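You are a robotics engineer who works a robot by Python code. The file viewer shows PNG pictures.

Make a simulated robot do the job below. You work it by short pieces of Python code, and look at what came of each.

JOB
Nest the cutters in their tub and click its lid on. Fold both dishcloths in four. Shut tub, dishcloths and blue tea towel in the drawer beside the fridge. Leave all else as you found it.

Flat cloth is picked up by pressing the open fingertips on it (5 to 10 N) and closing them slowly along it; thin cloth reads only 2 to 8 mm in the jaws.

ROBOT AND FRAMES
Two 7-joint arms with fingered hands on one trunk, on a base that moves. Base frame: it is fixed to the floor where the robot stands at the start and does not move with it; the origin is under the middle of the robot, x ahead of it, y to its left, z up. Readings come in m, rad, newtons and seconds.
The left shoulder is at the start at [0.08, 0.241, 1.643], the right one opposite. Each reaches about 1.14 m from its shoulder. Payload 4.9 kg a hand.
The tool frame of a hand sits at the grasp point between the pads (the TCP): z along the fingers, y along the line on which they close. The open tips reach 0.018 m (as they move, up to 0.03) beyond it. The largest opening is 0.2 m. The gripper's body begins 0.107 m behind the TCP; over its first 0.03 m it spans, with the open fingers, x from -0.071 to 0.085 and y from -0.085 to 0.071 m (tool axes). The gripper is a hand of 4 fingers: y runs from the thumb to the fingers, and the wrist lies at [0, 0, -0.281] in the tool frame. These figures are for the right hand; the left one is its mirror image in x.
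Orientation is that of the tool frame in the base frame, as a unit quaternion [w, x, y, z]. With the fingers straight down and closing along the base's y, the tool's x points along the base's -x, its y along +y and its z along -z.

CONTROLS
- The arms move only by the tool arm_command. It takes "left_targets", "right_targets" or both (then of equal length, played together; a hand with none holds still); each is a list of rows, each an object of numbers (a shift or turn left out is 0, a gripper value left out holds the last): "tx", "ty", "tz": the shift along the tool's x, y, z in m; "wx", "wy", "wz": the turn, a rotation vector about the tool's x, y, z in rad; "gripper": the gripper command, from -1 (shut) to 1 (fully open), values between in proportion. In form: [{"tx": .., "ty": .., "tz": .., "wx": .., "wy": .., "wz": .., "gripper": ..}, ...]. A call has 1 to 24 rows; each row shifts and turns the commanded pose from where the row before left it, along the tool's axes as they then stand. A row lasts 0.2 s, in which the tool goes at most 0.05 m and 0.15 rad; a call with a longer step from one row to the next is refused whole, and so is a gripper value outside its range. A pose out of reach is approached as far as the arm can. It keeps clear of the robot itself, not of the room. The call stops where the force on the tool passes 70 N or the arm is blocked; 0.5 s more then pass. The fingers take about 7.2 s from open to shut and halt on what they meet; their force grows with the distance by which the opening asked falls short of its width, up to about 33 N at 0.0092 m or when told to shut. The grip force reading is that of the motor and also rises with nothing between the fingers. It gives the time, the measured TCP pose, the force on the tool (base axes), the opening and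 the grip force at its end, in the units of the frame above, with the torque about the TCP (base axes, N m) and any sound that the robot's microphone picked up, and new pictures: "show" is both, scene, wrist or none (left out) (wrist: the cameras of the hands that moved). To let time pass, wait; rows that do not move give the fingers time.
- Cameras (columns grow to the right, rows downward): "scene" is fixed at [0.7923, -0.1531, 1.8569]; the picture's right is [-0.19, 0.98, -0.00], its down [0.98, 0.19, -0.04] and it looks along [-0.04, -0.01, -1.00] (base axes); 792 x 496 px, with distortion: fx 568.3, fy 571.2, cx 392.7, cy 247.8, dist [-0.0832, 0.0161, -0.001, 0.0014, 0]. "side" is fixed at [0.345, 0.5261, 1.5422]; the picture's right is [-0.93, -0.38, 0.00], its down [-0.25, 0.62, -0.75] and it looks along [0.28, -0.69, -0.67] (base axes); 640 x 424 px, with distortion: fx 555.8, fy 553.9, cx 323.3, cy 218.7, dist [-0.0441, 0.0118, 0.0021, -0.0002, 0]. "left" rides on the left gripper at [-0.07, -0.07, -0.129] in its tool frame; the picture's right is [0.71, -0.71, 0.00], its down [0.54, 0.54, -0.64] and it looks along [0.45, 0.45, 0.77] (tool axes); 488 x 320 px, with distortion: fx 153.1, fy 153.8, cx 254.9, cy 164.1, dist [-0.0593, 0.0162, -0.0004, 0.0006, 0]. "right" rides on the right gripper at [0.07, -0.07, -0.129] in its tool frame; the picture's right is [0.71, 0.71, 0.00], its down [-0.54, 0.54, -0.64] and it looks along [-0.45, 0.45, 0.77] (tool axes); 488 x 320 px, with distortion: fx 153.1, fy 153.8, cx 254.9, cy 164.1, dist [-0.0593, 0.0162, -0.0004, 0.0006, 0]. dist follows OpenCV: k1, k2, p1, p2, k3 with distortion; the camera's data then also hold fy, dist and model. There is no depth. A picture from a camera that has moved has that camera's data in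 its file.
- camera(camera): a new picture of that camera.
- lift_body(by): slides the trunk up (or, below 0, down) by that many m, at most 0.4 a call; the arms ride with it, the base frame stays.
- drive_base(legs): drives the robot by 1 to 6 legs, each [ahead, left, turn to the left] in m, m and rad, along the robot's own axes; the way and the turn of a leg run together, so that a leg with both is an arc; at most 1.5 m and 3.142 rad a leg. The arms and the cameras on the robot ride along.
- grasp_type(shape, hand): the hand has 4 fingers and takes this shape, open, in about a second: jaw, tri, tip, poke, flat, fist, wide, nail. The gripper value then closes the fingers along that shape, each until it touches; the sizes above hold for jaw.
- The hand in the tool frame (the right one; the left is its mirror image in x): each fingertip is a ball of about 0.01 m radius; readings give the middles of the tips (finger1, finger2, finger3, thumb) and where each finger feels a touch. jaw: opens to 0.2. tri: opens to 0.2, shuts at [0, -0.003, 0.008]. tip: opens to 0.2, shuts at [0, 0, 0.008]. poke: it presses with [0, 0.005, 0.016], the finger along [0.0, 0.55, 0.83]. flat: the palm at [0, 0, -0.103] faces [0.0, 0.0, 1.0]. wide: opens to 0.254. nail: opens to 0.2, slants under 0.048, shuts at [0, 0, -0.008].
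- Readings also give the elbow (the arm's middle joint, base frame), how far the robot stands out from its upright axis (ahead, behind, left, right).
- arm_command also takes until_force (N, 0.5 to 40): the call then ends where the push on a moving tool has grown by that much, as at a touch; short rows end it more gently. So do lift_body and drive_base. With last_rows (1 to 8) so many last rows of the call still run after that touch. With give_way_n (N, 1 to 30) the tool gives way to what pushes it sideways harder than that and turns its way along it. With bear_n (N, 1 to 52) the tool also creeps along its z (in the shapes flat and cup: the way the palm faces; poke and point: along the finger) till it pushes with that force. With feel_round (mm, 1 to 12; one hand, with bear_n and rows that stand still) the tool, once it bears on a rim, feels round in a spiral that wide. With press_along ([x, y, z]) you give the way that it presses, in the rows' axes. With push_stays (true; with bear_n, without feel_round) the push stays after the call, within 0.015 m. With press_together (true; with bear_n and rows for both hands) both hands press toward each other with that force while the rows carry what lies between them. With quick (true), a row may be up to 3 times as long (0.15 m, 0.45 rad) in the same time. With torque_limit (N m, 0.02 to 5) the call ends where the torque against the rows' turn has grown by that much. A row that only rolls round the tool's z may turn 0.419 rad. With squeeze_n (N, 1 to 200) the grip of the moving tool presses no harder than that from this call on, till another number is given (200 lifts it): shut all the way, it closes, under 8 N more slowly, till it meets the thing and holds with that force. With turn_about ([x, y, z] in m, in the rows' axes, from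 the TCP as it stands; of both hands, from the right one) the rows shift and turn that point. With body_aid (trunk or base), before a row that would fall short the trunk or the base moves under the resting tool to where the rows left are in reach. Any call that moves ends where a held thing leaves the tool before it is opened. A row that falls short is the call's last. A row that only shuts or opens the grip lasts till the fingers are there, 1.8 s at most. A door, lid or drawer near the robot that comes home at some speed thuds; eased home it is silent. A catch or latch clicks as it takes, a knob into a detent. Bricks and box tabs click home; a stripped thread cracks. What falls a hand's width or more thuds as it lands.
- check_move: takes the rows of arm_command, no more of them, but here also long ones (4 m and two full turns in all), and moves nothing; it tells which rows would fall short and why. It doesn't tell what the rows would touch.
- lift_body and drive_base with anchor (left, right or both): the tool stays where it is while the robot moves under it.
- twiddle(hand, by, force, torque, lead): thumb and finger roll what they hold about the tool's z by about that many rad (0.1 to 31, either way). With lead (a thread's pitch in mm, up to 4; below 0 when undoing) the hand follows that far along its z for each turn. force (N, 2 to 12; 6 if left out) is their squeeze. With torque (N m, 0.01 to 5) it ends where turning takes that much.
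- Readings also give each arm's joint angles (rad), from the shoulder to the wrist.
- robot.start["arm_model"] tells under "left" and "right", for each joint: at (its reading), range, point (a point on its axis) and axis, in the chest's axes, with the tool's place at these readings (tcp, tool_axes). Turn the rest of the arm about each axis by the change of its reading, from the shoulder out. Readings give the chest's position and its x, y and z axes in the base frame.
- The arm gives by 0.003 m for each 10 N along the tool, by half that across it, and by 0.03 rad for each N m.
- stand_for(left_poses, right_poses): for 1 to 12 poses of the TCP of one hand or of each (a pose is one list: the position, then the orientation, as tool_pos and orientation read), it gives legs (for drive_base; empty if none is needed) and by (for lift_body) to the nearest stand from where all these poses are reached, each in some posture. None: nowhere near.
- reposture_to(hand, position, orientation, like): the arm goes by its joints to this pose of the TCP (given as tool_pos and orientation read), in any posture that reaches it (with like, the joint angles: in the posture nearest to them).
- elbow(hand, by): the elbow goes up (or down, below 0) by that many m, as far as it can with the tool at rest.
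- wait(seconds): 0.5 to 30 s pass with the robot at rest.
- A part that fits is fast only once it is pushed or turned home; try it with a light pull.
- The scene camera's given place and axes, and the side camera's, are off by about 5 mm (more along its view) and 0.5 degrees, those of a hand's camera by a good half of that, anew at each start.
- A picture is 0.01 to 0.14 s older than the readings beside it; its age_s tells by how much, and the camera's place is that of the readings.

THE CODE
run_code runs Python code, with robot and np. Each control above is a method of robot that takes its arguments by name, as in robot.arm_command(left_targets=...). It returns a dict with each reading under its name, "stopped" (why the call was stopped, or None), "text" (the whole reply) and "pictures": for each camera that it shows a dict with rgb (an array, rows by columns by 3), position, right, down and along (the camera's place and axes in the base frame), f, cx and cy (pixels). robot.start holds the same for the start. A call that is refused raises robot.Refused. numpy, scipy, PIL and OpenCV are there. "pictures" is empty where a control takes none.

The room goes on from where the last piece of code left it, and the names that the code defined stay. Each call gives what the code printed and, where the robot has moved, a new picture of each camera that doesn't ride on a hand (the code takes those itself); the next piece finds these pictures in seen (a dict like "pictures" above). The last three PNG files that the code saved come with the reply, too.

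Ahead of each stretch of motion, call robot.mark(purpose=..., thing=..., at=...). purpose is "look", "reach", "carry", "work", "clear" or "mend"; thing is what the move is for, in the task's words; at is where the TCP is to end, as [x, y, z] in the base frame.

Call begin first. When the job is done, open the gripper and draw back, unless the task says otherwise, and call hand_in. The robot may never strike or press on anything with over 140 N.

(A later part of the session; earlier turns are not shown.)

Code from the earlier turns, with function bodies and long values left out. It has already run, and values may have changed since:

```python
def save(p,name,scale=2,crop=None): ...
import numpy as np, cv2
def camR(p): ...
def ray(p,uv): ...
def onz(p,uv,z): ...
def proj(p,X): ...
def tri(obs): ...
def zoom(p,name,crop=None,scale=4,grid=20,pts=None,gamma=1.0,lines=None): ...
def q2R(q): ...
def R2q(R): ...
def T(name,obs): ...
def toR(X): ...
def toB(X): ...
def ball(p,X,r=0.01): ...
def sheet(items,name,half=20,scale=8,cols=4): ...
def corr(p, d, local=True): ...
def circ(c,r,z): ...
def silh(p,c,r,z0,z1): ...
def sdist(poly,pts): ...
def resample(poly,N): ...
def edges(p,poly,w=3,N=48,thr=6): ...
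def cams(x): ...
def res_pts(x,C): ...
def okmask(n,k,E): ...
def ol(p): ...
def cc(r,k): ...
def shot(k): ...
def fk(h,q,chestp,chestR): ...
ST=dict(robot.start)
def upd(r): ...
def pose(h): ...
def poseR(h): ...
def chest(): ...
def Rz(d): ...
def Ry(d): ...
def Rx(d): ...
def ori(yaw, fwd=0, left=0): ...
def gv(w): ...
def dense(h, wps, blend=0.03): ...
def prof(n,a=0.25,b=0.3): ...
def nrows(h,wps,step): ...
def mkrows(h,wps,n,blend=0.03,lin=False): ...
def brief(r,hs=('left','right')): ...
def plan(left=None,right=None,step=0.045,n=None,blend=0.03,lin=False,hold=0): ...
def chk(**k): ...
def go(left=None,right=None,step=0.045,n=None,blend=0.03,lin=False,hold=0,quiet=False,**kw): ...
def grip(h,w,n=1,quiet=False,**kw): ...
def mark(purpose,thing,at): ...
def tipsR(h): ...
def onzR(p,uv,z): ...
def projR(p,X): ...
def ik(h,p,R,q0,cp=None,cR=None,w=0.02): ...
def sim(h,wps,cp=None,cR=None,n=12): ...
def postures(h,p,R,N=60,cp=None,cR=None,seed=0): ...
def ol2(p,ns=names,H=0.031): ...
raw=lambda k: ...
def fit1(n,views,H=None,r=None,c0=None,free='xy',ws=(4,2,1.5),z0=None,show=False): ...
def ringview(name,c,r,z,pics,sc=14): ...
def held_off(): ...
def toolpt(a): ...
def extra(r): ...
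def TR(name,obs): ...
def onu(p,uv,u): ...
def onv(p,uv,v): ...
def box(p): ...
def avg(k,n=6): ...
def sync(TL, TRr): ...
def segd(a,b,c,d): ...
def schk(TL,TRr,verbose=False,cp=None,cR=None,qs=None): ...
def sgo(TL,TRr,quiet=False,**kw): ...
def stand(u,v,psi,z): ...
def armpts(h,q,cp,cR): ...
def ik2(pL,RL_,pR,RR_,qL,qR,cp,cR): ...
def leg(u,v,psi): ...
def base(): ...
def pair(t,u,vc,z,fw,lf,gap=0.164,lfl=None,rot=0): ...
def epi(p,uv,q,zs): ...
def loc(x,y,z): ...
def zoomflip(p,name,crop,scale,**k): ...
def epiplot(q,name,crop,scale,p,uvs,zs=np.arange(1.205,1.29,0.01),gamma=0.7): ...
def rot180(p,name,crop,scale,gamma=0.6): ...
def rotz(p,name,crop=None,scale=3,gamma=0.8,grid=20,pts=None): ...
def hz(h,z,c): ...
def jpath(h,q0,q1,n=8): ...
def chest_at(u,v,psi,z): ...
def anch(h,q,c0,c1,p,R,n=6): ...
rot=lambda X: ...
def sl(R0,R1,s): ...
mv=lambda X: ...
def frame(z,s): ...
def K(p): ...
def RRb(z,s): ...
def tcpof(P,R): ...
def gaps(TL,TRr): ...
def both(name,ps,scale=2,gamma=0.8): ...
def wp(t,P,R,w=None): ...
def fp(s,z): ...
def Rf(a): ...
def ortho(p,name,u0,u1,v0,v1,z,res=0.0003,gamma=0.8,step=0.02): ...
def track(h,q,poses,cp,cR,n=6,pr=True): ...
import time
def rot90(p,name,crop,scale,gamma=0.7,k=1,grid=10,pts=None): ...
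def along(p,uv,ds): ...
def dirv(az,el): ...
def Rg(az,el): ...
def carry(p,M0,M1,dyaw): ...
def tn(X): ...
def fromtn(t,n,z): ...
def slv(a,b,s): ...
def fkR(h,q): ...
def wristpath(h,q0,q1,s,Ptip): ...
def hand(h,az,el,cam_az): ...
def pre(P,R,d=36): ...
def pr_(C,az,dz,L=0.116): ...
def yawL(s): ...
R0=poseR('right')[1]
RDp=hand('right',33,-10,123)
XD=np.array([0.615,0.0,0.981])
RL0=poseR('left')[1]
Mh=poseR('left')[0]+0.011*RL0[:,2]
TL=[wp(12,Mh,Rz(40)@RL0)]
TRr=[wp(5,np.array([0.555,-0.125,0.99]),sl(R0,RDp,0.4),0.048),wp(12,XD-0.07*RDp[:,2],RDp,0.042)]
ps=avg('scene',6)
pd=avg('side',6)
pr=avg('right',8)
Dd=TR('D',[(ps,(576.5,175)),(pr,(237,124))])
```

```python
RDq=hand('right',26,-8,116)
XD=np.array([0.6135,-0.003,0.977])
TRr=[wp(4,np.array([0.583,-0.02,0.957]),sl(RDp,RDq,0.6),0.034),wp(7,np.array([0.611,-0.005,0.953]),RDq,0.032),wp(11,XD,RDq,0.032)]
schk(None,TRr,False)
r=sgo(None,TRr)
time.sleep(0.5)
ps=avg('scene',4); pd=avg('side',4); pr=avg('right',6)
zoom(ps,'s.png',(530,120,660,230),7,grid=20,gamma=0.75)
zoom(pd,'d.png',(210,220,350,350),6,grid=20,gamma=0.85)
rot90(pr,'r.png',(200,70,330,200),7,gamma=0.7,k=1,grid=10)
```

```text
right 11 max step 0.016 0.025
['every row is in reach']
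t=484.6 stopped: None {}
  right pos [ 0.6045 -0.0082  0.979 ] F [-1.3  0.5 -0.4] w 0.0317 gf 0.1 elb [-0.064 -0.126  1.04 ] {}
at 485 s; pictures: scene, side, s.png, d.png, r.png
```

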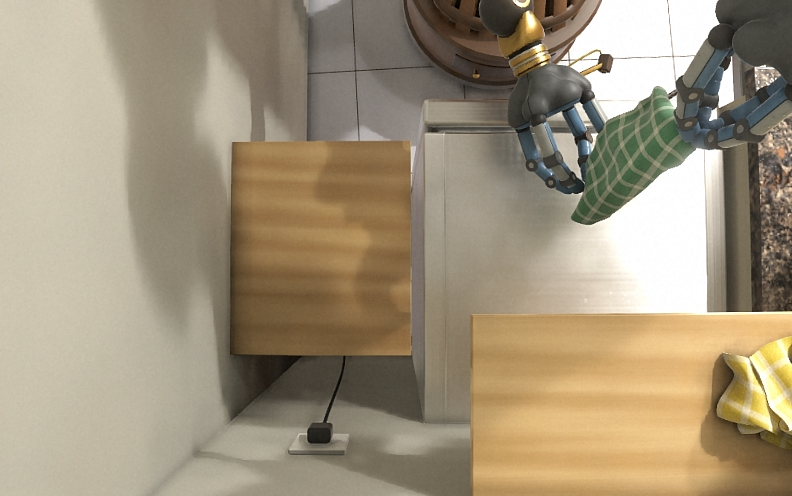

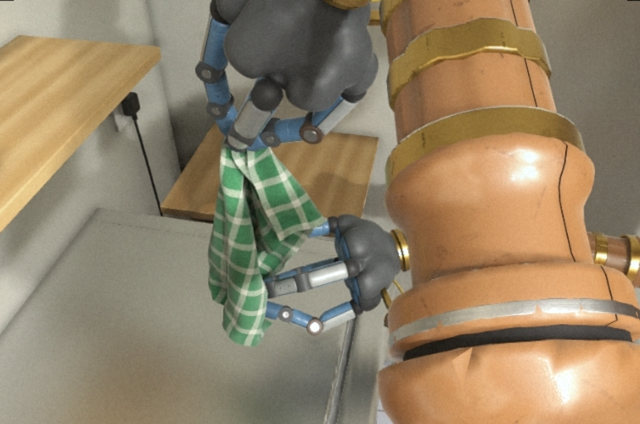

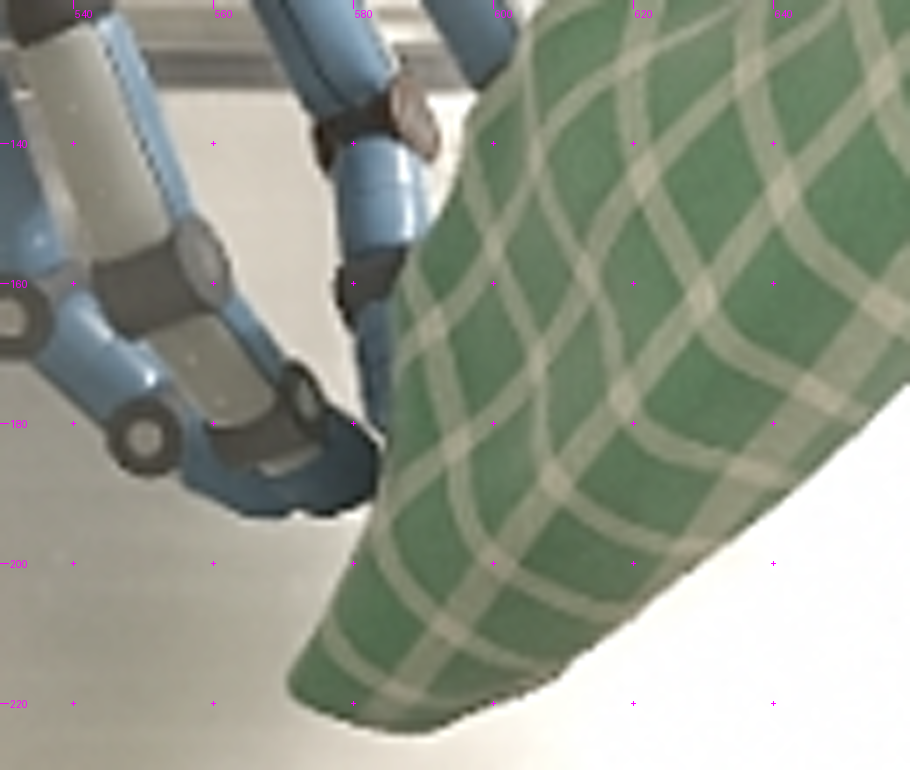

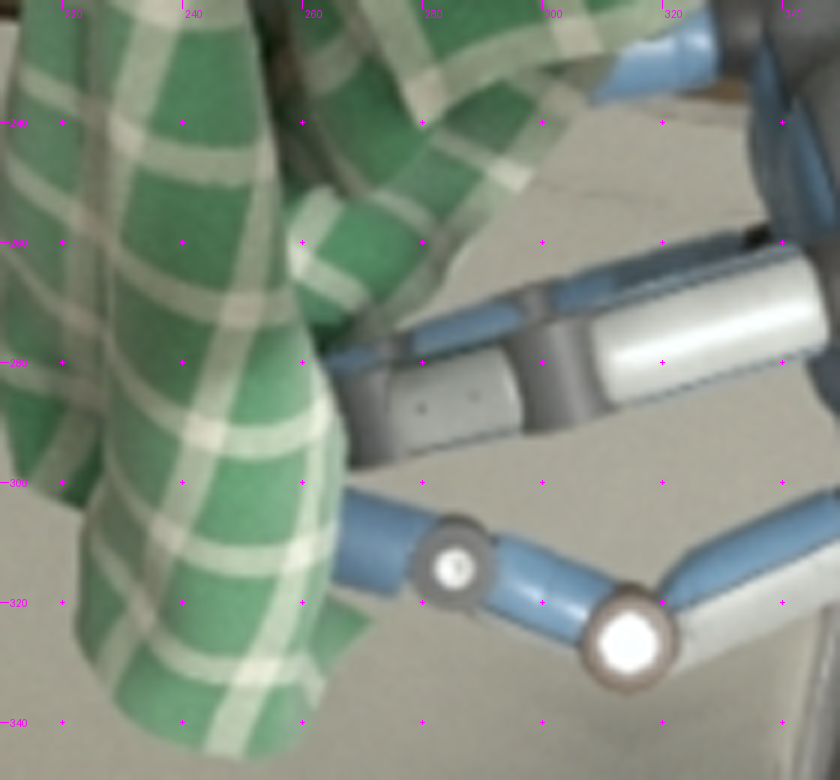

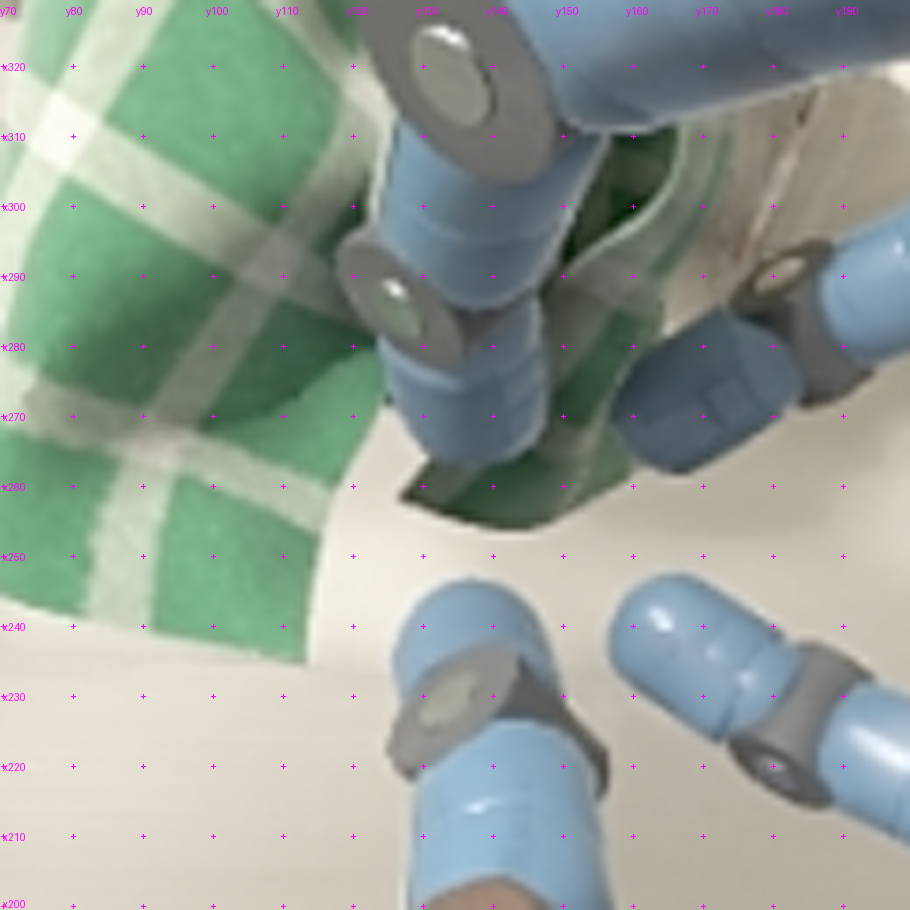

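```python
Cc=TR('C',[(pd,(272,323)),(pr,(235,113))])
TR('C c1',[(pd,(263,337)),(pr,(240.5,87))])
TR('C x11',[(pd,(260,330)),(pr,(266,91))])
print(tipsR('right'))
for X in along(pr,(258.5,127),np.arange(0.16,0.26,0.015)):
    X=X.ravel(); print(np.round(X,3),round(np.linalg.norm(X-Mh),3),np.round(projR(ps,X),0),np.round(projR(pd,X),0))
pl=avg('left',6)
rot90(pl,'l.png',(200,0,380,160),6,gamma=0.8,k=2,grid=20,pts=[projR(pl,x) for x in tipsR('right')])
```

```text
C [0.5864 0.0334 0.9619] [array([0., 1.]), array([0.9, 1.2])]
C c1 [0.5917 0.0567 0.9638] [array([0. , 0.2]), array([0.1, 0.2])]
C x11 [0.5939 0.0575 0.9843] [array([-0.1, -2.5]), array([-1.9, -3.1])]
[[ 0.6055  0.0118  0.9954]
 [ 0.6216 -0.0197  0.9956]
 [ 0.617  -0.0223  0.9614]
 [ 0.6009  0.0091  0.961 ]]
[0.609 0.024 0.98 ] 0.27 [601. 179.] [256. 306.]
[0.624 0.023 0.979] 0.273 [601. 188.] [245. 305.]
[0.639 0.023 0.977] 0.276 [601. 198.] [234. 304.]
[0.654 0.023 0.976] 0.28 [600. 208.] [223. 303.]
[0.669 0.023 0.974] 0.284 [600. 217.] [213. 301.]
[0.684 0.023 0.973] 0.289 [600. 227.] [202. 300.]
[0.698 0.023 0.972] 0.295 [600. 237.] [191. 299.]
at 485 s; pictures: l.png
```

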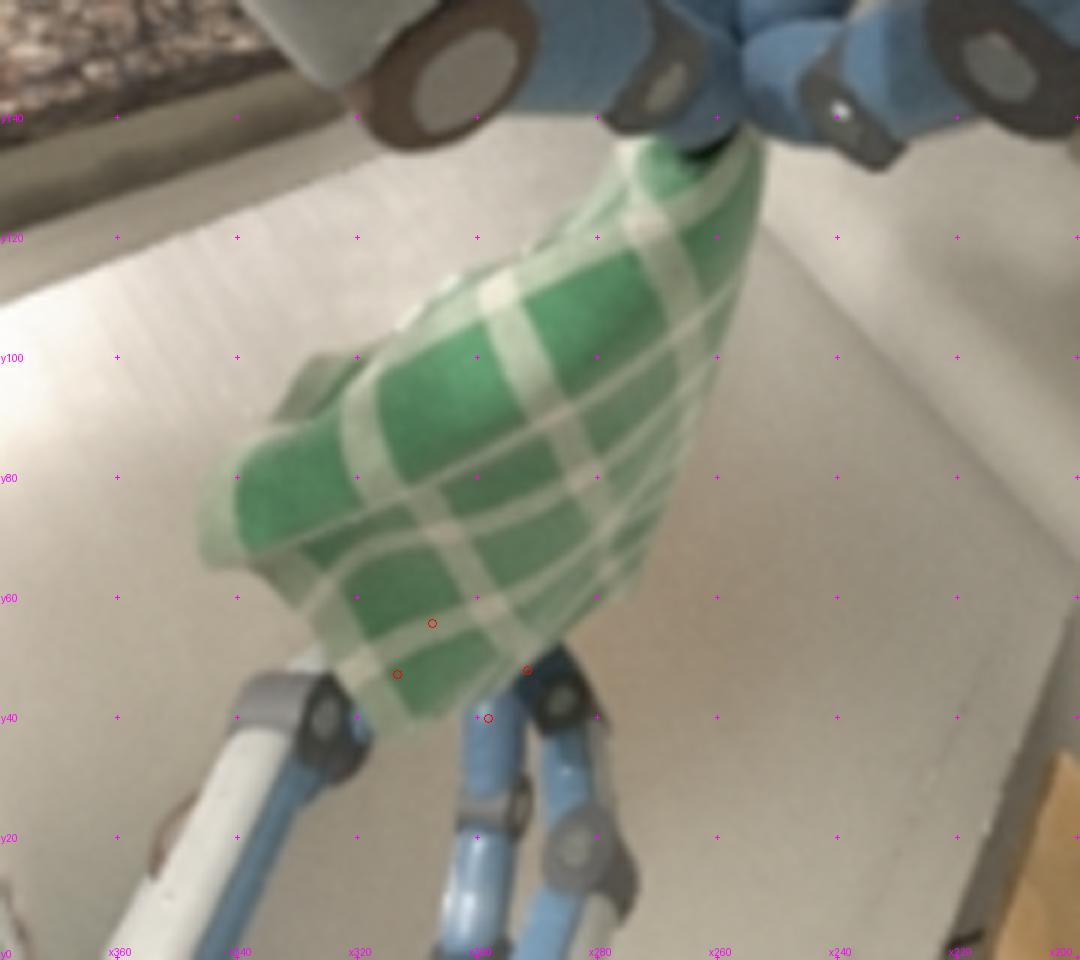

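```python
zoom(ps,'s.png',(600,65,710,160),9,grid=10,gamma=0.75)
zoom(pd,'d.png',(225,135,345,275),7,grid=10,gamma=0.85)
rot90(pr,'r.png',(320,60,470,220),6,gamma=0.7,k=1,grid=20)
TR('fold',[(ps,(658,86.5)),(pd,(327,219))])
TR('fold',[(pl,(346,68)),(pd,(327,219))])
```

```text
fold [0.5182 0.0345 1.1581] [array([-0.3, -1.1]), array([-1.4,  0.3])]
fold [0.5172 0.0352 1.1595] [array([ 0.6, -0.4]), array([-0.6, -0.2])]
at 485 s; pictures: s.png, d.png, r.png
```

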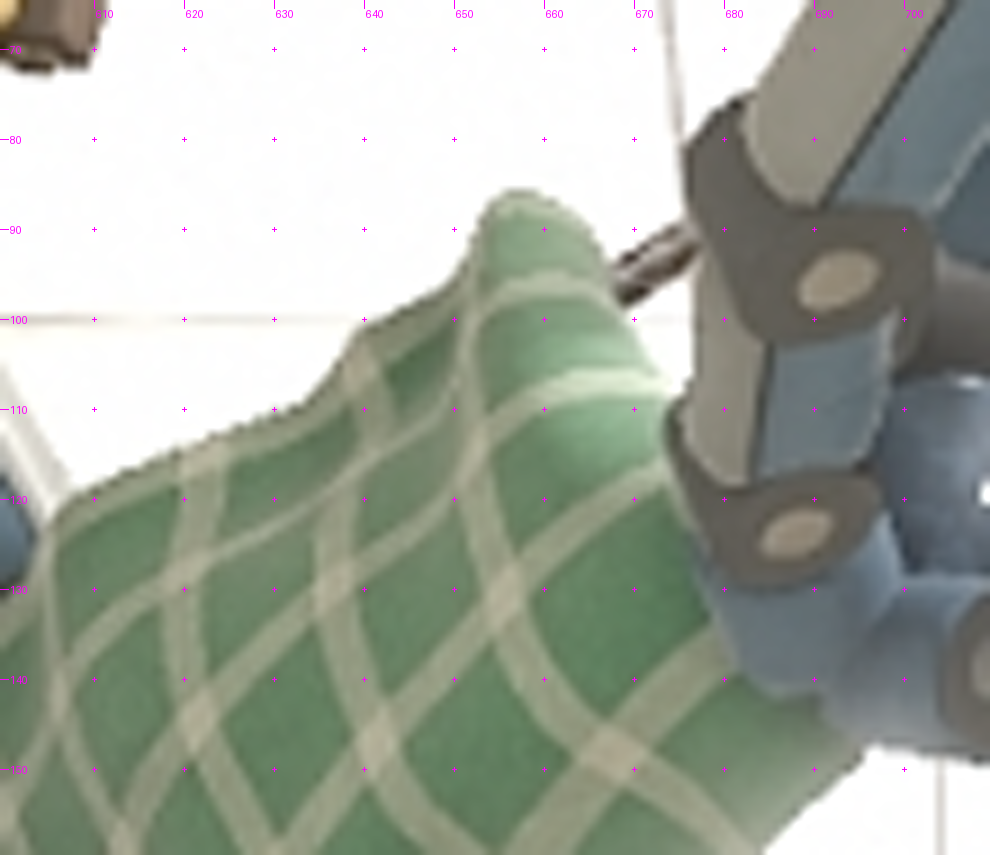

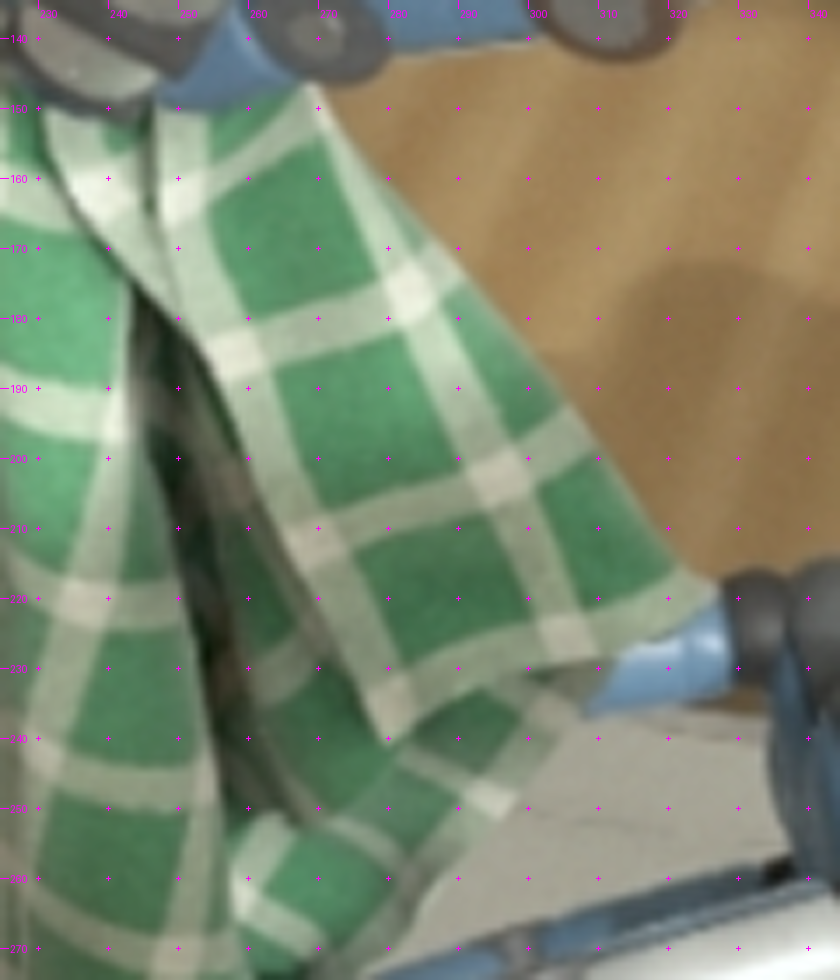

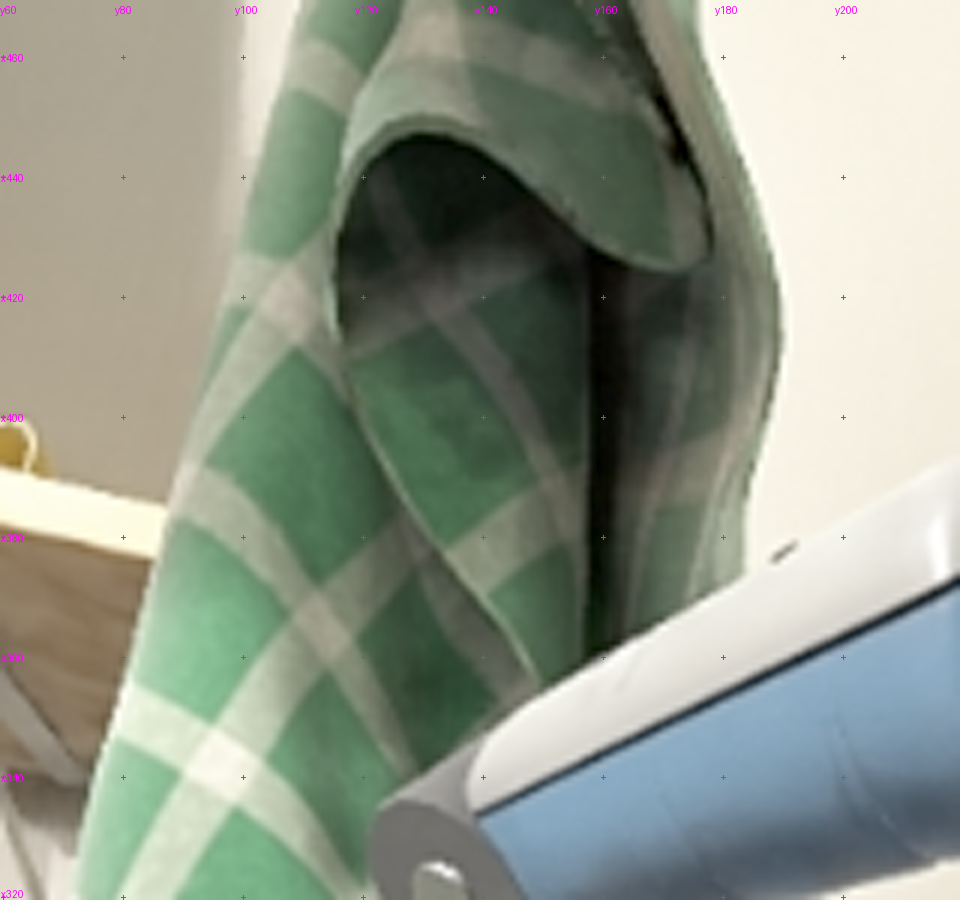

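```python
RDq=hand('right',26,18,116)
RL0=poseR('left')[1]
TL=[wp(7,Mh+[0,0,0.07],RL0)]
TRr=[wp(7,np.array([0.598,-0.011,0.978]),RDq,0.04)]
schk(TL,TRr,True)
r=sgo(TL,TRr)
time.sleep(1.2)
ps=avg('scene',6); pd=avg('side',6); pr=avg('right',8)
zoom(ps,'s.png',(540,120,680,240),7,grid=10,gamma=0.75)
zoom(pd,'d.png',(200,190,350,340),6,grid=10,gamma=0.85)
rot90(pr,'r.png',(230,60,380,200),7,gamma=0.7,k=1,grid=10)
```

```text
left 7 max step 0.015 0.0
right 7 max step 0.004 0.097
min hand gap 0.331
['every row is in reach']
1  [0.6  0.04 1.26] [ 0.5  1.2 -1.2  1.9  0.9 -1.6  1.2] 0.00 el [0.33 0.45 1.34] | [ 0.6  -0.01  0.98] [ 1.1 -0.2 -1.   1.7  1.1 -0.5 -0.5] 0.00 el [-0.06 -0.13  1.04] | 0.55
2  [0.6  0.04 1.27] [ 0.5  1.2 -1.2  1.9  0.9 -1.7  1.2] 0.00 el [0.33 0.45 1.35] | [ 0.6  -0.01  0.98] [ 1.  -0.2 -1.   1.7  1.3 -0.5 -0.7] 0.00 el [-0.06 -0.13  1.04] | 0.57
3  [0.6  0.04 1.29] [ 0.5  1.3 -1.2  1.9  0.9 -1.7  1.2] 0.00 el [0.33 0.45 1.36] | [ 0.6  -0.01  0.98] [ 1.1 -0.2 -1.   1.6  1.6 -0.5 -1. ] 0.00 el [-0.06 -0.12  1.04] | 0.61
4  [0.6  0.04 1.3 ] [ 0.5  1.3 -1.2  1.9  1.  -1.7  1.2] 0.00 el [0.33 0.45 1.37] | [ 0.59 -0.01  0.98] [ 1.3 -0.3 -1.1  1.5  1.8 -0.6 -1.3] 0.00 el [-0.05 -0.1   1.05] | 0.64
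5  [0.6  0.04 1.32] [ 0.5  1.3 -1.2  1.9  1.  -1.7  1.2] 0.00 el [0.34 0.44 1.37] | [ 0.59 -0.01  0.98] [ 1.4 -0.3 -1.2  1.5  1.9 -0.8 -1.4] 0.00 el [-0.04 -0.09  1.05] | 0.66
6  [0.6  0.04 1.33] [ 0.5  1.3 -1.2  1.9  1.  -1.7  1.2] 0.00 el [0.34 0.44 1.38] | [ 0.59 -0.02  0.97] [ 1.4 -0.3 -1.2  1.4  2.  -0.8 -1.5] 0.00 el [-0.03 -0.08  1.05] | 0.67
7  [0.6  0.04 1.33] [ 0.5  1.3 -1.2  1.9  1.  -1.7  1.2] 0.00 el [0.34 0.44 1.38] | [ 0.59 -0.02  0.97] [ 1.5 -0.3 -1.2  1.4  2.  -0.9 -1.6] 0.00 el [-0.03 -0.08  1.05] | 0.67
t=487.2 stopped: None {}
  left pos [0.5959 0.0376 1.3297] F [ 1.5 -0.3 -0.4] w 0.0009 gf 22.4 elb [0.339 0.441 1.384] {}
  right pos [ 0.5889 -0.0156  0.9747] F [-0.4  1.4  1.6] w 0.0401 gf 0.0 elb [-0.037 -0.109  1.044] {}
at 489 s; pictures: scene, side, s.png, d.png, r.png
```

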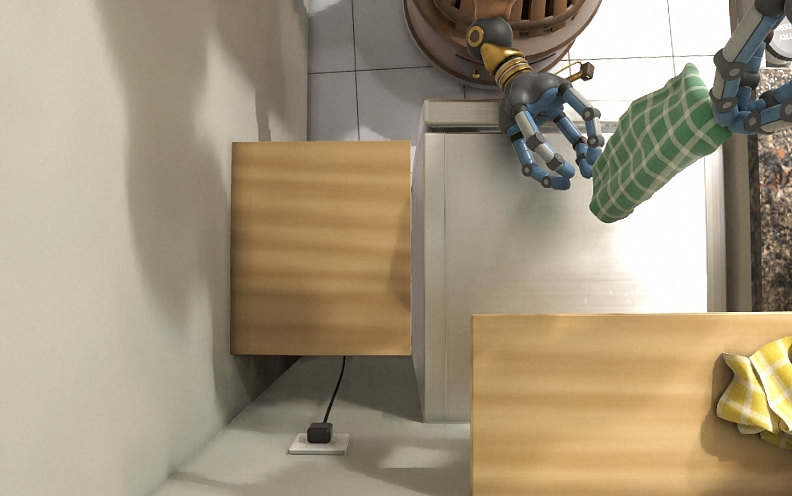

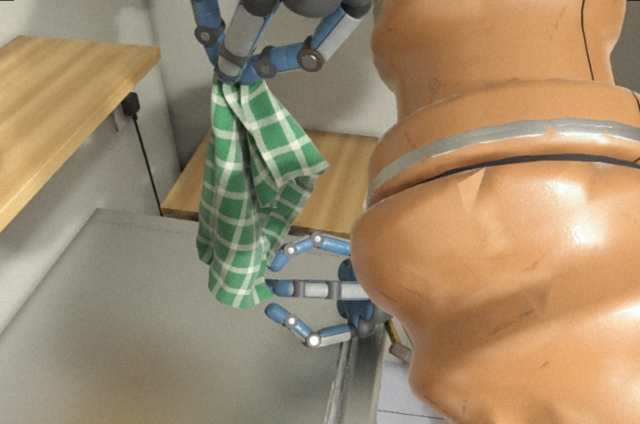

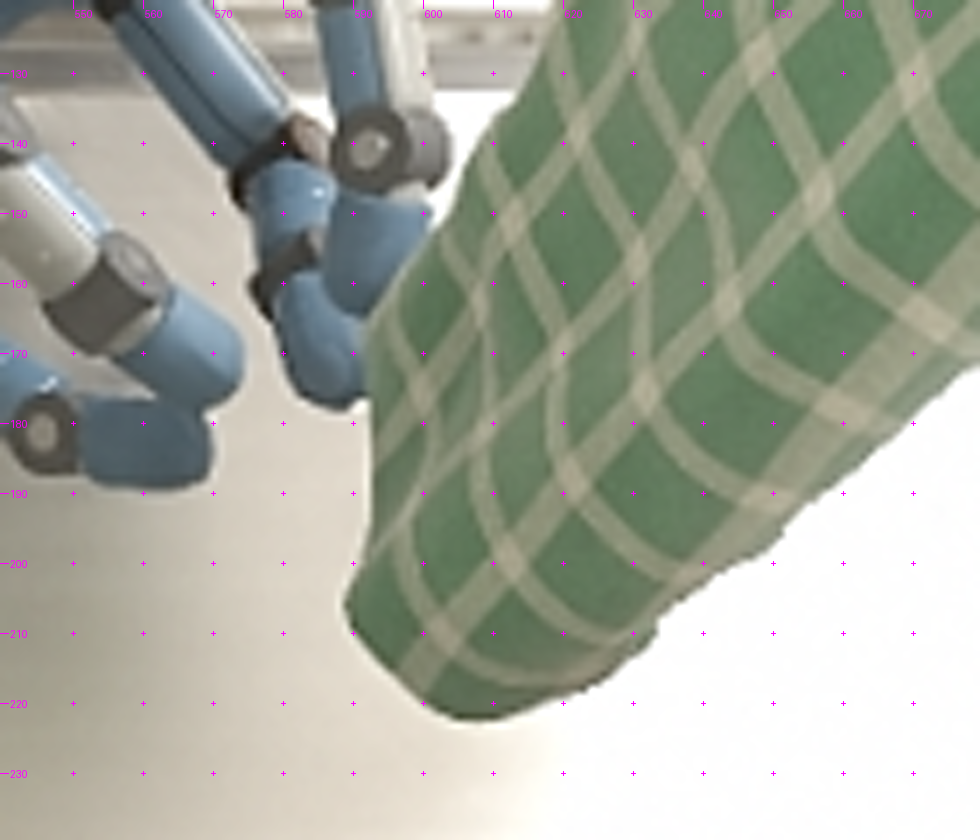

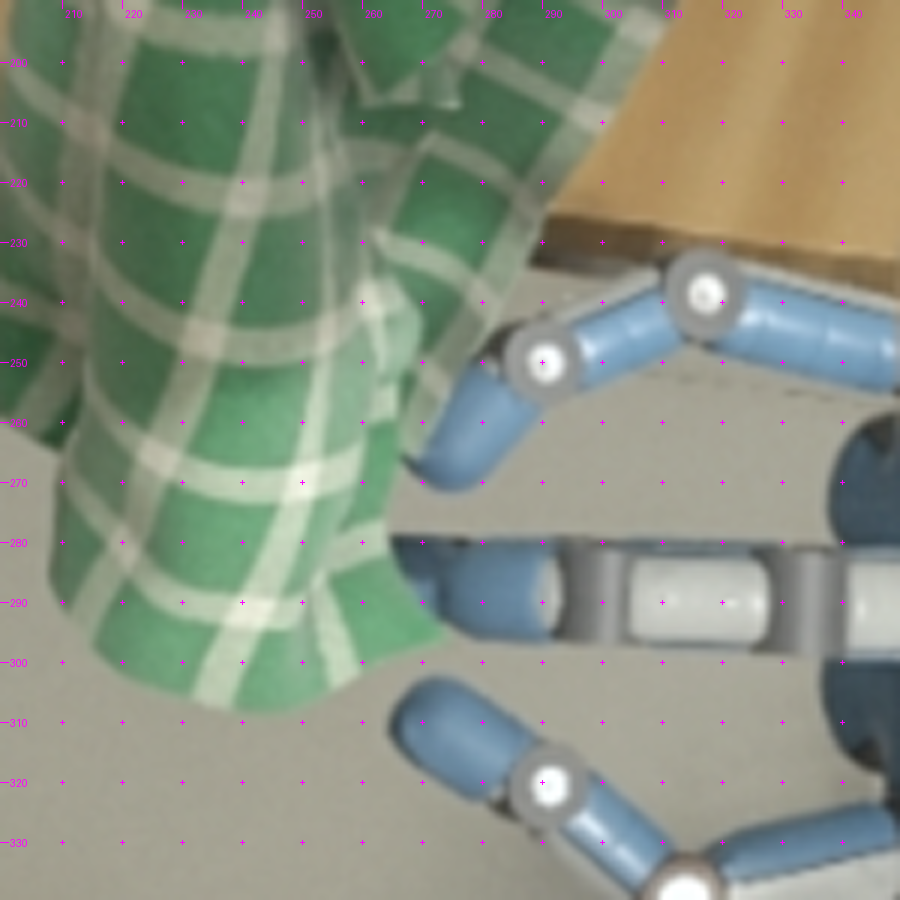

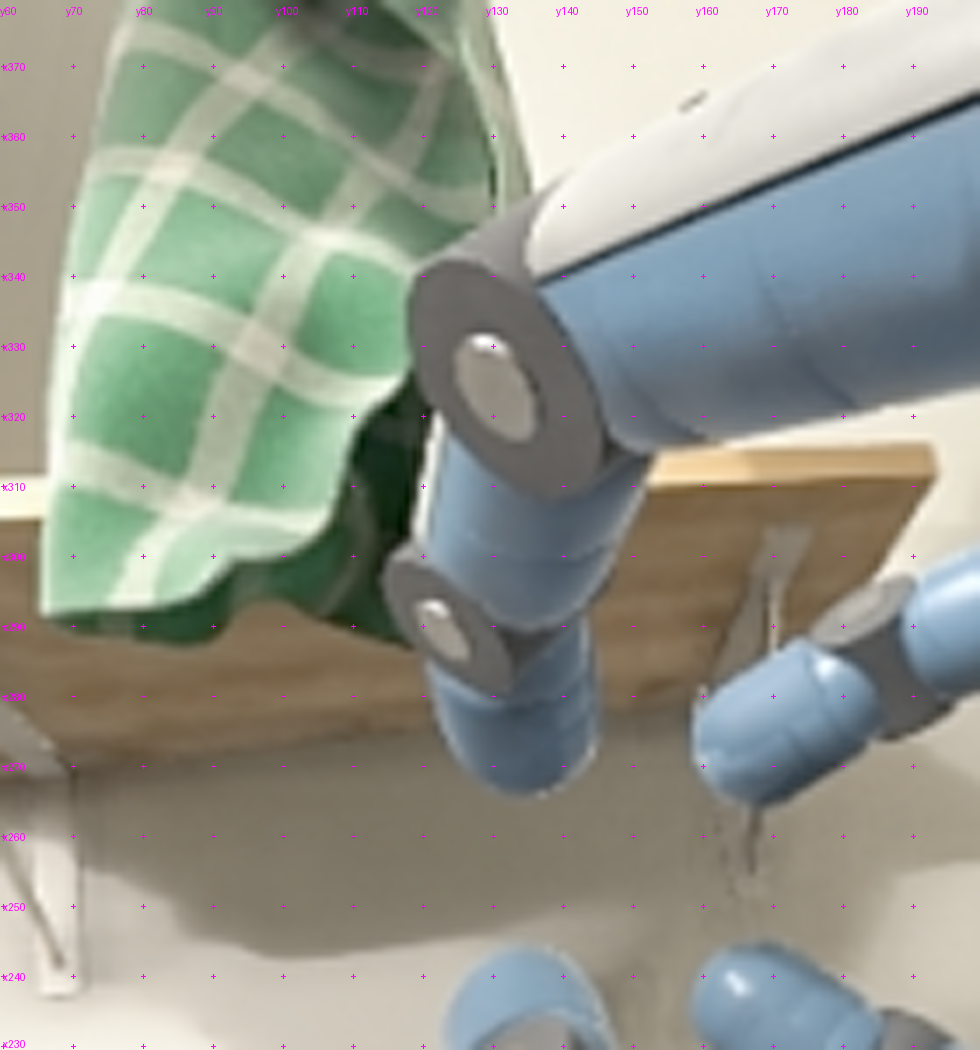

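```python
Dd=TR('D',[(ps,(592,166)),(pd,(267,266))])
TR('Dside1',[(ps,(595.5,162.5)),(pd,(272,254))])
TR('Dside2',[(ps,(603,153)),(pd,(282,240))])
TR('C',[(pd,(274,296)),(pr,(299,93))])
TR('Cside1',[(pd,(264,278)),(pr,(304,106))])
TR('Cside2',[(pd,(265,258)),(pr,(322,114))])
for X in along(ps,(592.7,184),np.arange(0.87,0.93,0.01)):
    X=X.ravel(); print(np.round(X,3),round(np.linalg.norm(X-Dd),3))
print(tipsR('right'), [np.round(projR(ps,x),1) for x in tipsR('right')],[np.round(projR(pd,x),1) for x in tipsR('right')])
```

```text
D [ 0.5987 -0.0064  1.0269] [array([0.3, 0.8]), array([ 1. , -0.2])]
Dside1 [ 0.5946 -0.0089  1.0464] [array([-0.4, -0.9]), array([-1.2,  0.2])]
Dside2 [ 0.5834 -0.0083  1.0729] [array([-1. , -2.9]), array([-3.5,  0.5])]
C [0.5789 0.0408 1.0263] [array([-0.5,  1.1]), array([1. , 1.1])]
Cside1 [0.5939 0.0289 1.0416] [array([-0.8,  1.4]), array([1.2, 1.2])]
Cside2 [0.5942 0.0181 1.0655] [array([-0.8,  1.1]), array([1. , 0.9])]
[ 0.627 -0.012  1.043] 0.033
[ 0.625 -0.009  1.034] 0.027
[ 0.624 -0.005  1.024] 0.025
[ 0.622 -0.002  1.015] 0.027
[0.621 0.001 1.006] 0.032
[0.62  0.004 0.996] 0.039
[0.618 0.008 0.987] 0.047
[[ 0.5796  0.0037  0.9968]
 [ 0.5988 -0.0338  0.997 ]
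 [ 0.6113 -0.0289  0.9568]
 [ 0.5924  0.0093  0.9585]] [array([591.7, 157.9]), array([568. , 170.3]), array([563.6, 182.4]), array([587.2, 170.5])] [array([281.8, 289.8]), array([274.8, 266.3]), array([266.6, 287.4]), array([272.6, 310.3])]
at 489 s; pictures: none, as the robot has not moved
```

```python
RDq=hand('right',17,18,107)
TRr=[wp(4,np.array([0.613,-0.0055,0.992]),RDq,0.035),wp(7,np.array([0.6135,-0.006,1.022]),RDq,0.035),wp(10,np.array([0.6135,-0.008,1.044]),RDq,0.032)]
schk(None,TRr,False)
r=sgo(None,TRr)
time.sleep(0.4)
ps=avg('scene',4); pd=avg('side',4); pr=avg('right',6)
zoom(ps,'s.png',(540,120,680,240),6,grid=10,gamma=0.75)
rot90(pr,'r.png',(200,70,330,200),7,gamma=0.6,k=1,grid=10)
```

```text
right 10 max step 0.011 0.055
['every row is in reach']
t=491.0 stopped: None {}
  right pos [ 0.6037 -0.0107  1.0404] F [-1.8  1.9  1.2] w 0.0321 gf 0.0 elb [-0.057 -0.062  1.058] {}
at 491 s; pictures: scene, side, s.png, r.png
```

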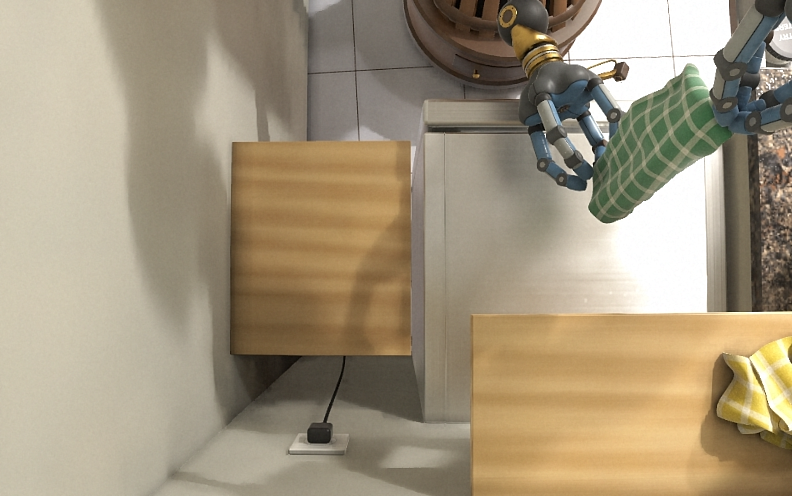

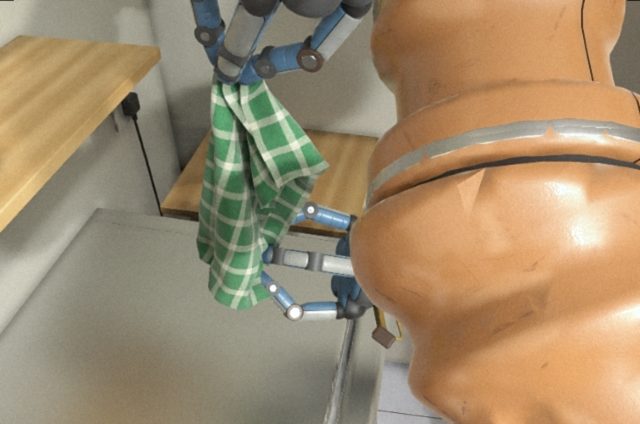

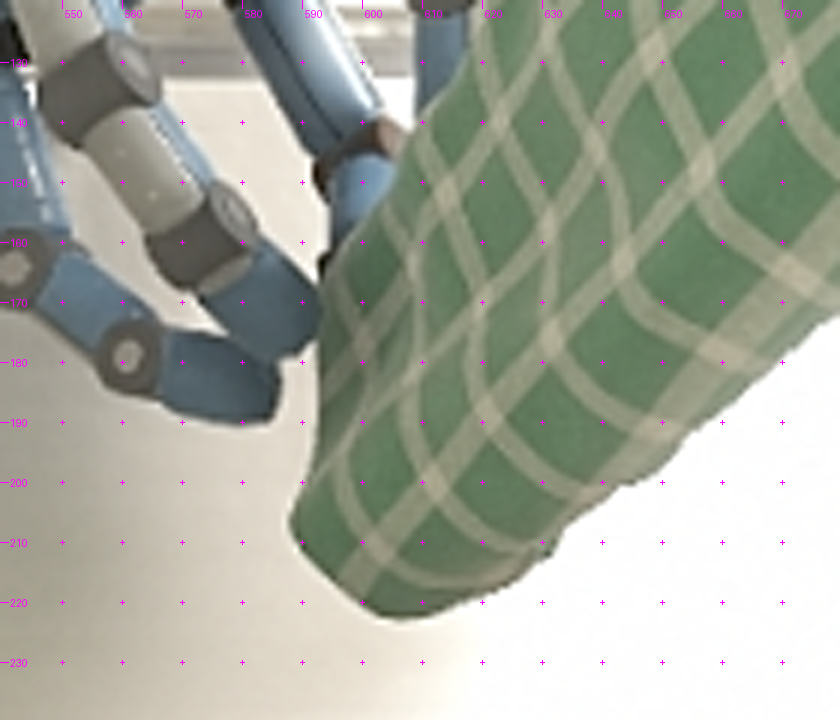

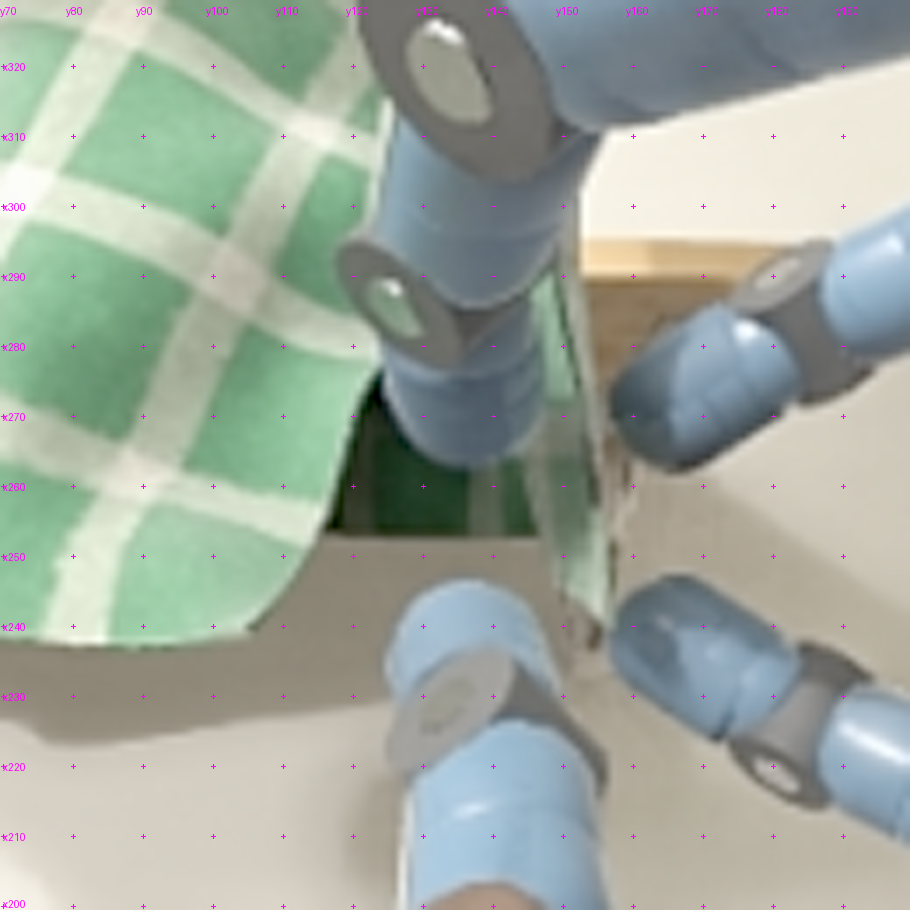

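```python
r=robot.arm_command(right_targets=[dict(gripper=-1)],squeeze_n=22); upd(r); brief(r,('right',))
print(ST['right_joint angles'])
R0=poseR('right')[1]; RL0=poseR('left')[1]
RRh=hand('right',15,-50,180); RLw=hand('left',-80,-25,180)
TRr=[wp(5,np.array([0.61,-0.06,1.075]),hand('right',35,0,125)),wp(11,np.array([0.605,-0.105,1.15]),hand('right',40,-28,150)),wp(17,np.array([0.60,-0.10,1.225]),hand('right',25,-44,170)),wp(22,np.array([0.60,-0.075,1.265]),RRh)]
TL=[wp(5,np.array([0.60,0.075,1.29]),sl(RL0,RLw,0.2)),wp(11,np.array([0.597,0.125,1.21]),sl(RL0,RLw,0.52)),wp(17,np.array([0.593,0.13,1.11]),sl(RL0,RLw,0.85)),wp(22,np.array([0.59,0.11,1.06]),RLw)]
schk(TL,TRr,True); print(gaps(TL,TRr))
```

```text
t=493.5 stopped: None {}
  right pos [ 0.6037 -0.0105  1.04  ] F [-1.7  1.7  1.1] w 0.0 gf 21.7 elb [-0.057 -0.062  1.058] {}
[1.325, -0.37, -1.173, 1.557, 2.1, -0.614, -1.627]
left 22 max step 0.019 0.06
right 22 max step 0.017 0.118
min hand gap 0.306
['every row is in reach']
1  [0.6  0.04 1.33] [ 0.5  1.3 -1.2  1.9  1.  -1.7  1.2] 0.00 el [0.34 0.45 1.38] | [ 0.6  -0.01  1.04] [ 1.3 -0.3 -1.2  1.6  2.1 -0.6 -1.5] 0.00 el [-0.06 -0.08  1.05] | 0.63
2  [0.6  0.05 1.32] [ 0.5  1.3 -1.1  2.   1.  -1.7  1.1] 0.00 el [0.33 0.46 1.37] | [ 0.6  -0.03  1.05] [ 1.2 -0.2 -1.1  1.6  1.9 -0.5 -1.3] 0.00 el [-0.06 -0.11  1.04] | 0.63
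3  [0.6  0.06 1.32] [ 0.6  1.2 -1.1  2.   1.  -1.6  1.1] 0.00 el [0.32 0.47 1.35] | [ 0.6  -0.04  1.06] [ 1.1 -0.2 -1.   1.7  1.6 -0.6 -0.9] 0.00 el [-0.06 -0.14  1.04] | 0.62
4  [0.6  0.07 1.31] [ 0.6  1.2 -1.1  2.   1.  -1.6  1. ] 0.00 el [0.3  0.49 1.34] | [ 0.6  -0.05  1.07] [ 1.1 -0.2 -1.   1.8  1.4 -0.7 -0.7] 0.00 el [-0.05 -0.15  1.04] | 0.62
5  [0.59 0.08 1.3 ] [ 0.6  1.2 -1.1  2.   1.  -1.5  1. ] 0.00 el [0.29 0.5  1.32] | [ 0.6  -0.07  1.08] [ 1.1 -0.1 -1.   1.8  1.3 -0.8 -0.5] 0.00 el [-0.04 -0.17  1.03] | 0.61
6  [0.59 0.09 1.29] [ 0.7  1.1 -1.2  2.   1.  -1.5  0.9] 0.00 el [0.27 0.51 1.31] | [ 0.6  -0.08  1.09] [ 1.1 -0.1 -0.9  1.9  1.1 -0.8 -0.4] 0.00 el [-0.03 -0.19  1.03] | 0.61
7  [0.59 0.1  1.28] [ 0.7  1.1 -1.2  2.   1.1 -1.4  0.8] 0.00 el [0.26 0.52 1.29] | [ 0.6  -0.09  1.1 ] [ 1.1 -0.  -1.   1.9  1.  -0.9 -0.2] 0.00 el [-0.02 -0.21  1.03] | 0.60
8  [0.59 0.11 1.26] [ 0.8  1.  -1.2  2.   1.1 -1.4  0.7] 0.00 el [0.24 0.53 1.27] | [ 0.6  -0.1   1.11] [ 1.1  0.  -1.   2.   0.9 -1.  -0.1] 0.00 el [-0.   -0.23  1.04] | 0.60
9  [0.59 0.12 1.25] [ 0.8  1.  -1.2  2.   1.1 -1.4  0.6] 0.00 el [0.22 0.53 1.25] | [ 0.6  -0.1   1.13] [ 1.1  0.1 -1.   2.   0.9 -1.1  0. ] 0.00 el [ 0.02 -0.26  1.04] | 0.60
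10  [0.59 0.13 1.23] [ 0.9  1.  -1.2  2.   1.2 -1.3  0.5] 0.00 el [0.21 0.54 1.24] | [ 0.6  -0.11  1.14] [ 1.   0.2 -1.   2.1  0.8 -1.2  0.1] 0.00 el [ 0.04 -0.29  1.05] | 0.59
11  [0.59 0.13 1.22] [ 0.9  0.9 -1.2  2.   1.2 -1.3  0.4] 0.00 el [0.19 0.54 1.22] | [ 0.6  -0.11  1.16] [ 1.   0.3 -1.   2.1  0.8 -1.3  0.2] 0.00 el [ 0.06 -0.32  1.06] | 0.59
12  [0.59 0.13 1.2 ] [ 0.9  0.9 -1.2  1.9  1.2 -1.3  0.3] 0.00 el [0.18 0.53 1.21] | [ 0.6  -0.11  1.17] [ 1.   0.4 -1.   2.1  0.8 -1.3  0.3] 0.00 el [ 0.09 -0.34  1.08] | 0.59
13  [0.59 0.14 1.18] [ 0.9  0.8 -1.2  1.9  1.3 -1.2  0.2] 0.00 el [0.17 0.53 1.19] | [ 0.6  -0.11  1.18] [ 0.9  0.5 -1.   2.1  0.7 -1.4  0.3] 0.00 el [ 0.11 -0.36  1.09] | 0.59
14  [0.59 0.14 1.16] [ 0.9  0.8 -1.2  1.8  1.3 -1.2  0.1] 0.00 el [0.16 0.52 1.18] | [ 0.59 -0.11  1.2 ] [ 0.9  0.5 -1.   2.2  0.7 -1.4  0.3] 0.00 el [ 0.13 -0.37  1.1 ] | 0.59
15  [0.59 0.14 1.15] [ 1.   0.8 -1.2  1.8  1.4 -1.2  0. ] 0.00 el [0.15 0.51 1.17] | [ 0.59 -0.11  1.21] [ 0.9  0.6 -1.   2.2  0.7 -1.5  0.3] 0.00 el [ 0.15 -0.39  1.12] | 0.59
16  [0.59 0.14 1.13] [ 1.   0.7 -1.2  1.7  1.5 -1.2 -0.1] 0.00 el [0.15 0.51 1.16] | [ 0.59 -0.11  1.22] [ 0.8  0.6 -1.   2.2  0.6 -1.6  0.3] 0.00 el [ 0.17 -0.39  1.14] | 0.59
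17  [0.59 0.14 1.12] [ 0.9  0.7 -1.2  1.7  1.5 -1.2 -0.2] 0.00 el [0.14 0.5  1.15] | [ 0.59 -0.1   1.23] [ 0.8  0.7 -1.   2.2  0.6 -1.6  0.3] 0.00 el [ 0.18 -0.4   1.15] | 0.60
18  [0.59 0.14 1.1 ] [ 0.9  0.7 -1.2  1.6  1.5 -1.2 -0.3] 0.00 el [0.14 0.5  1.15] | [ 0.59 -0.1   1.24] [ 0.8  0.8 -1.   2.2  0.6 -1.7  0.3] 0.00 el [ 0.2  -0.41  1.17] | 0.60
19  [0.59 0.13 1.09] [ 0.9  0.7 -1.2  1.6  1.6 -1.2 -0.3] 0.00 el [0.14 0.49 1.14] | [ 0.59 -0.09  1.25] [ 0.7  0.8 -1.1  2.2  0.6 -1.7  0.3] 0.00 el [ 0.23 -0.41  1.19] | 0.60
20  [0.59 0.13 1.08] [ 0.9  0.7 -1.2  1.6  1.6 -1.2 -0.4] 0.00 el [0.14 0.48 1.14] | [ 0.59 -0.09  1.26] [ 0.7  0.9 -1.1  2.2  0.6 -1.7  0.2] 0.00 el [ 0.24 -0.41  1.21] | 0.60
21  [0.59 0.12 1.07] [ 0.9  0.7 -1.2  1.5  1.6 -1.2 -0.4] 0.00 el [0.14 0.48 1.14] | [ 0.59 -0.08  1.27] [ 0.7  0.9 -1.1  2.2  0.6 -1.8  0.2] 0.00 el [ 0.26 -0.41  1.23] | 0.59
22  [0.59 0.12 1.06] [ 0.9  0.7 -1.2  1.5  1.6 -1.2 -0.5] 0.00 el [0.15 0.48 1.14] | [ 0.59 -0.08  1.27] [ 0.7  0.9 -1.1  2.2  0.6 -1.8  0.2] 0.00 el [ 0.26 -0.41  1.23] | 0.59
[0.278, 0.272, 0.265, 0.259, 0.254, 0.249, 0.245, 0.242, 0.242, 0.241, 0.238, 0.234, 0.233, 0.235, 0.241, 0.249, 0.257, 0.264, 0.268, 0.272, 0.275, 0.276]
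at 494 s; pictures: scene, side
```

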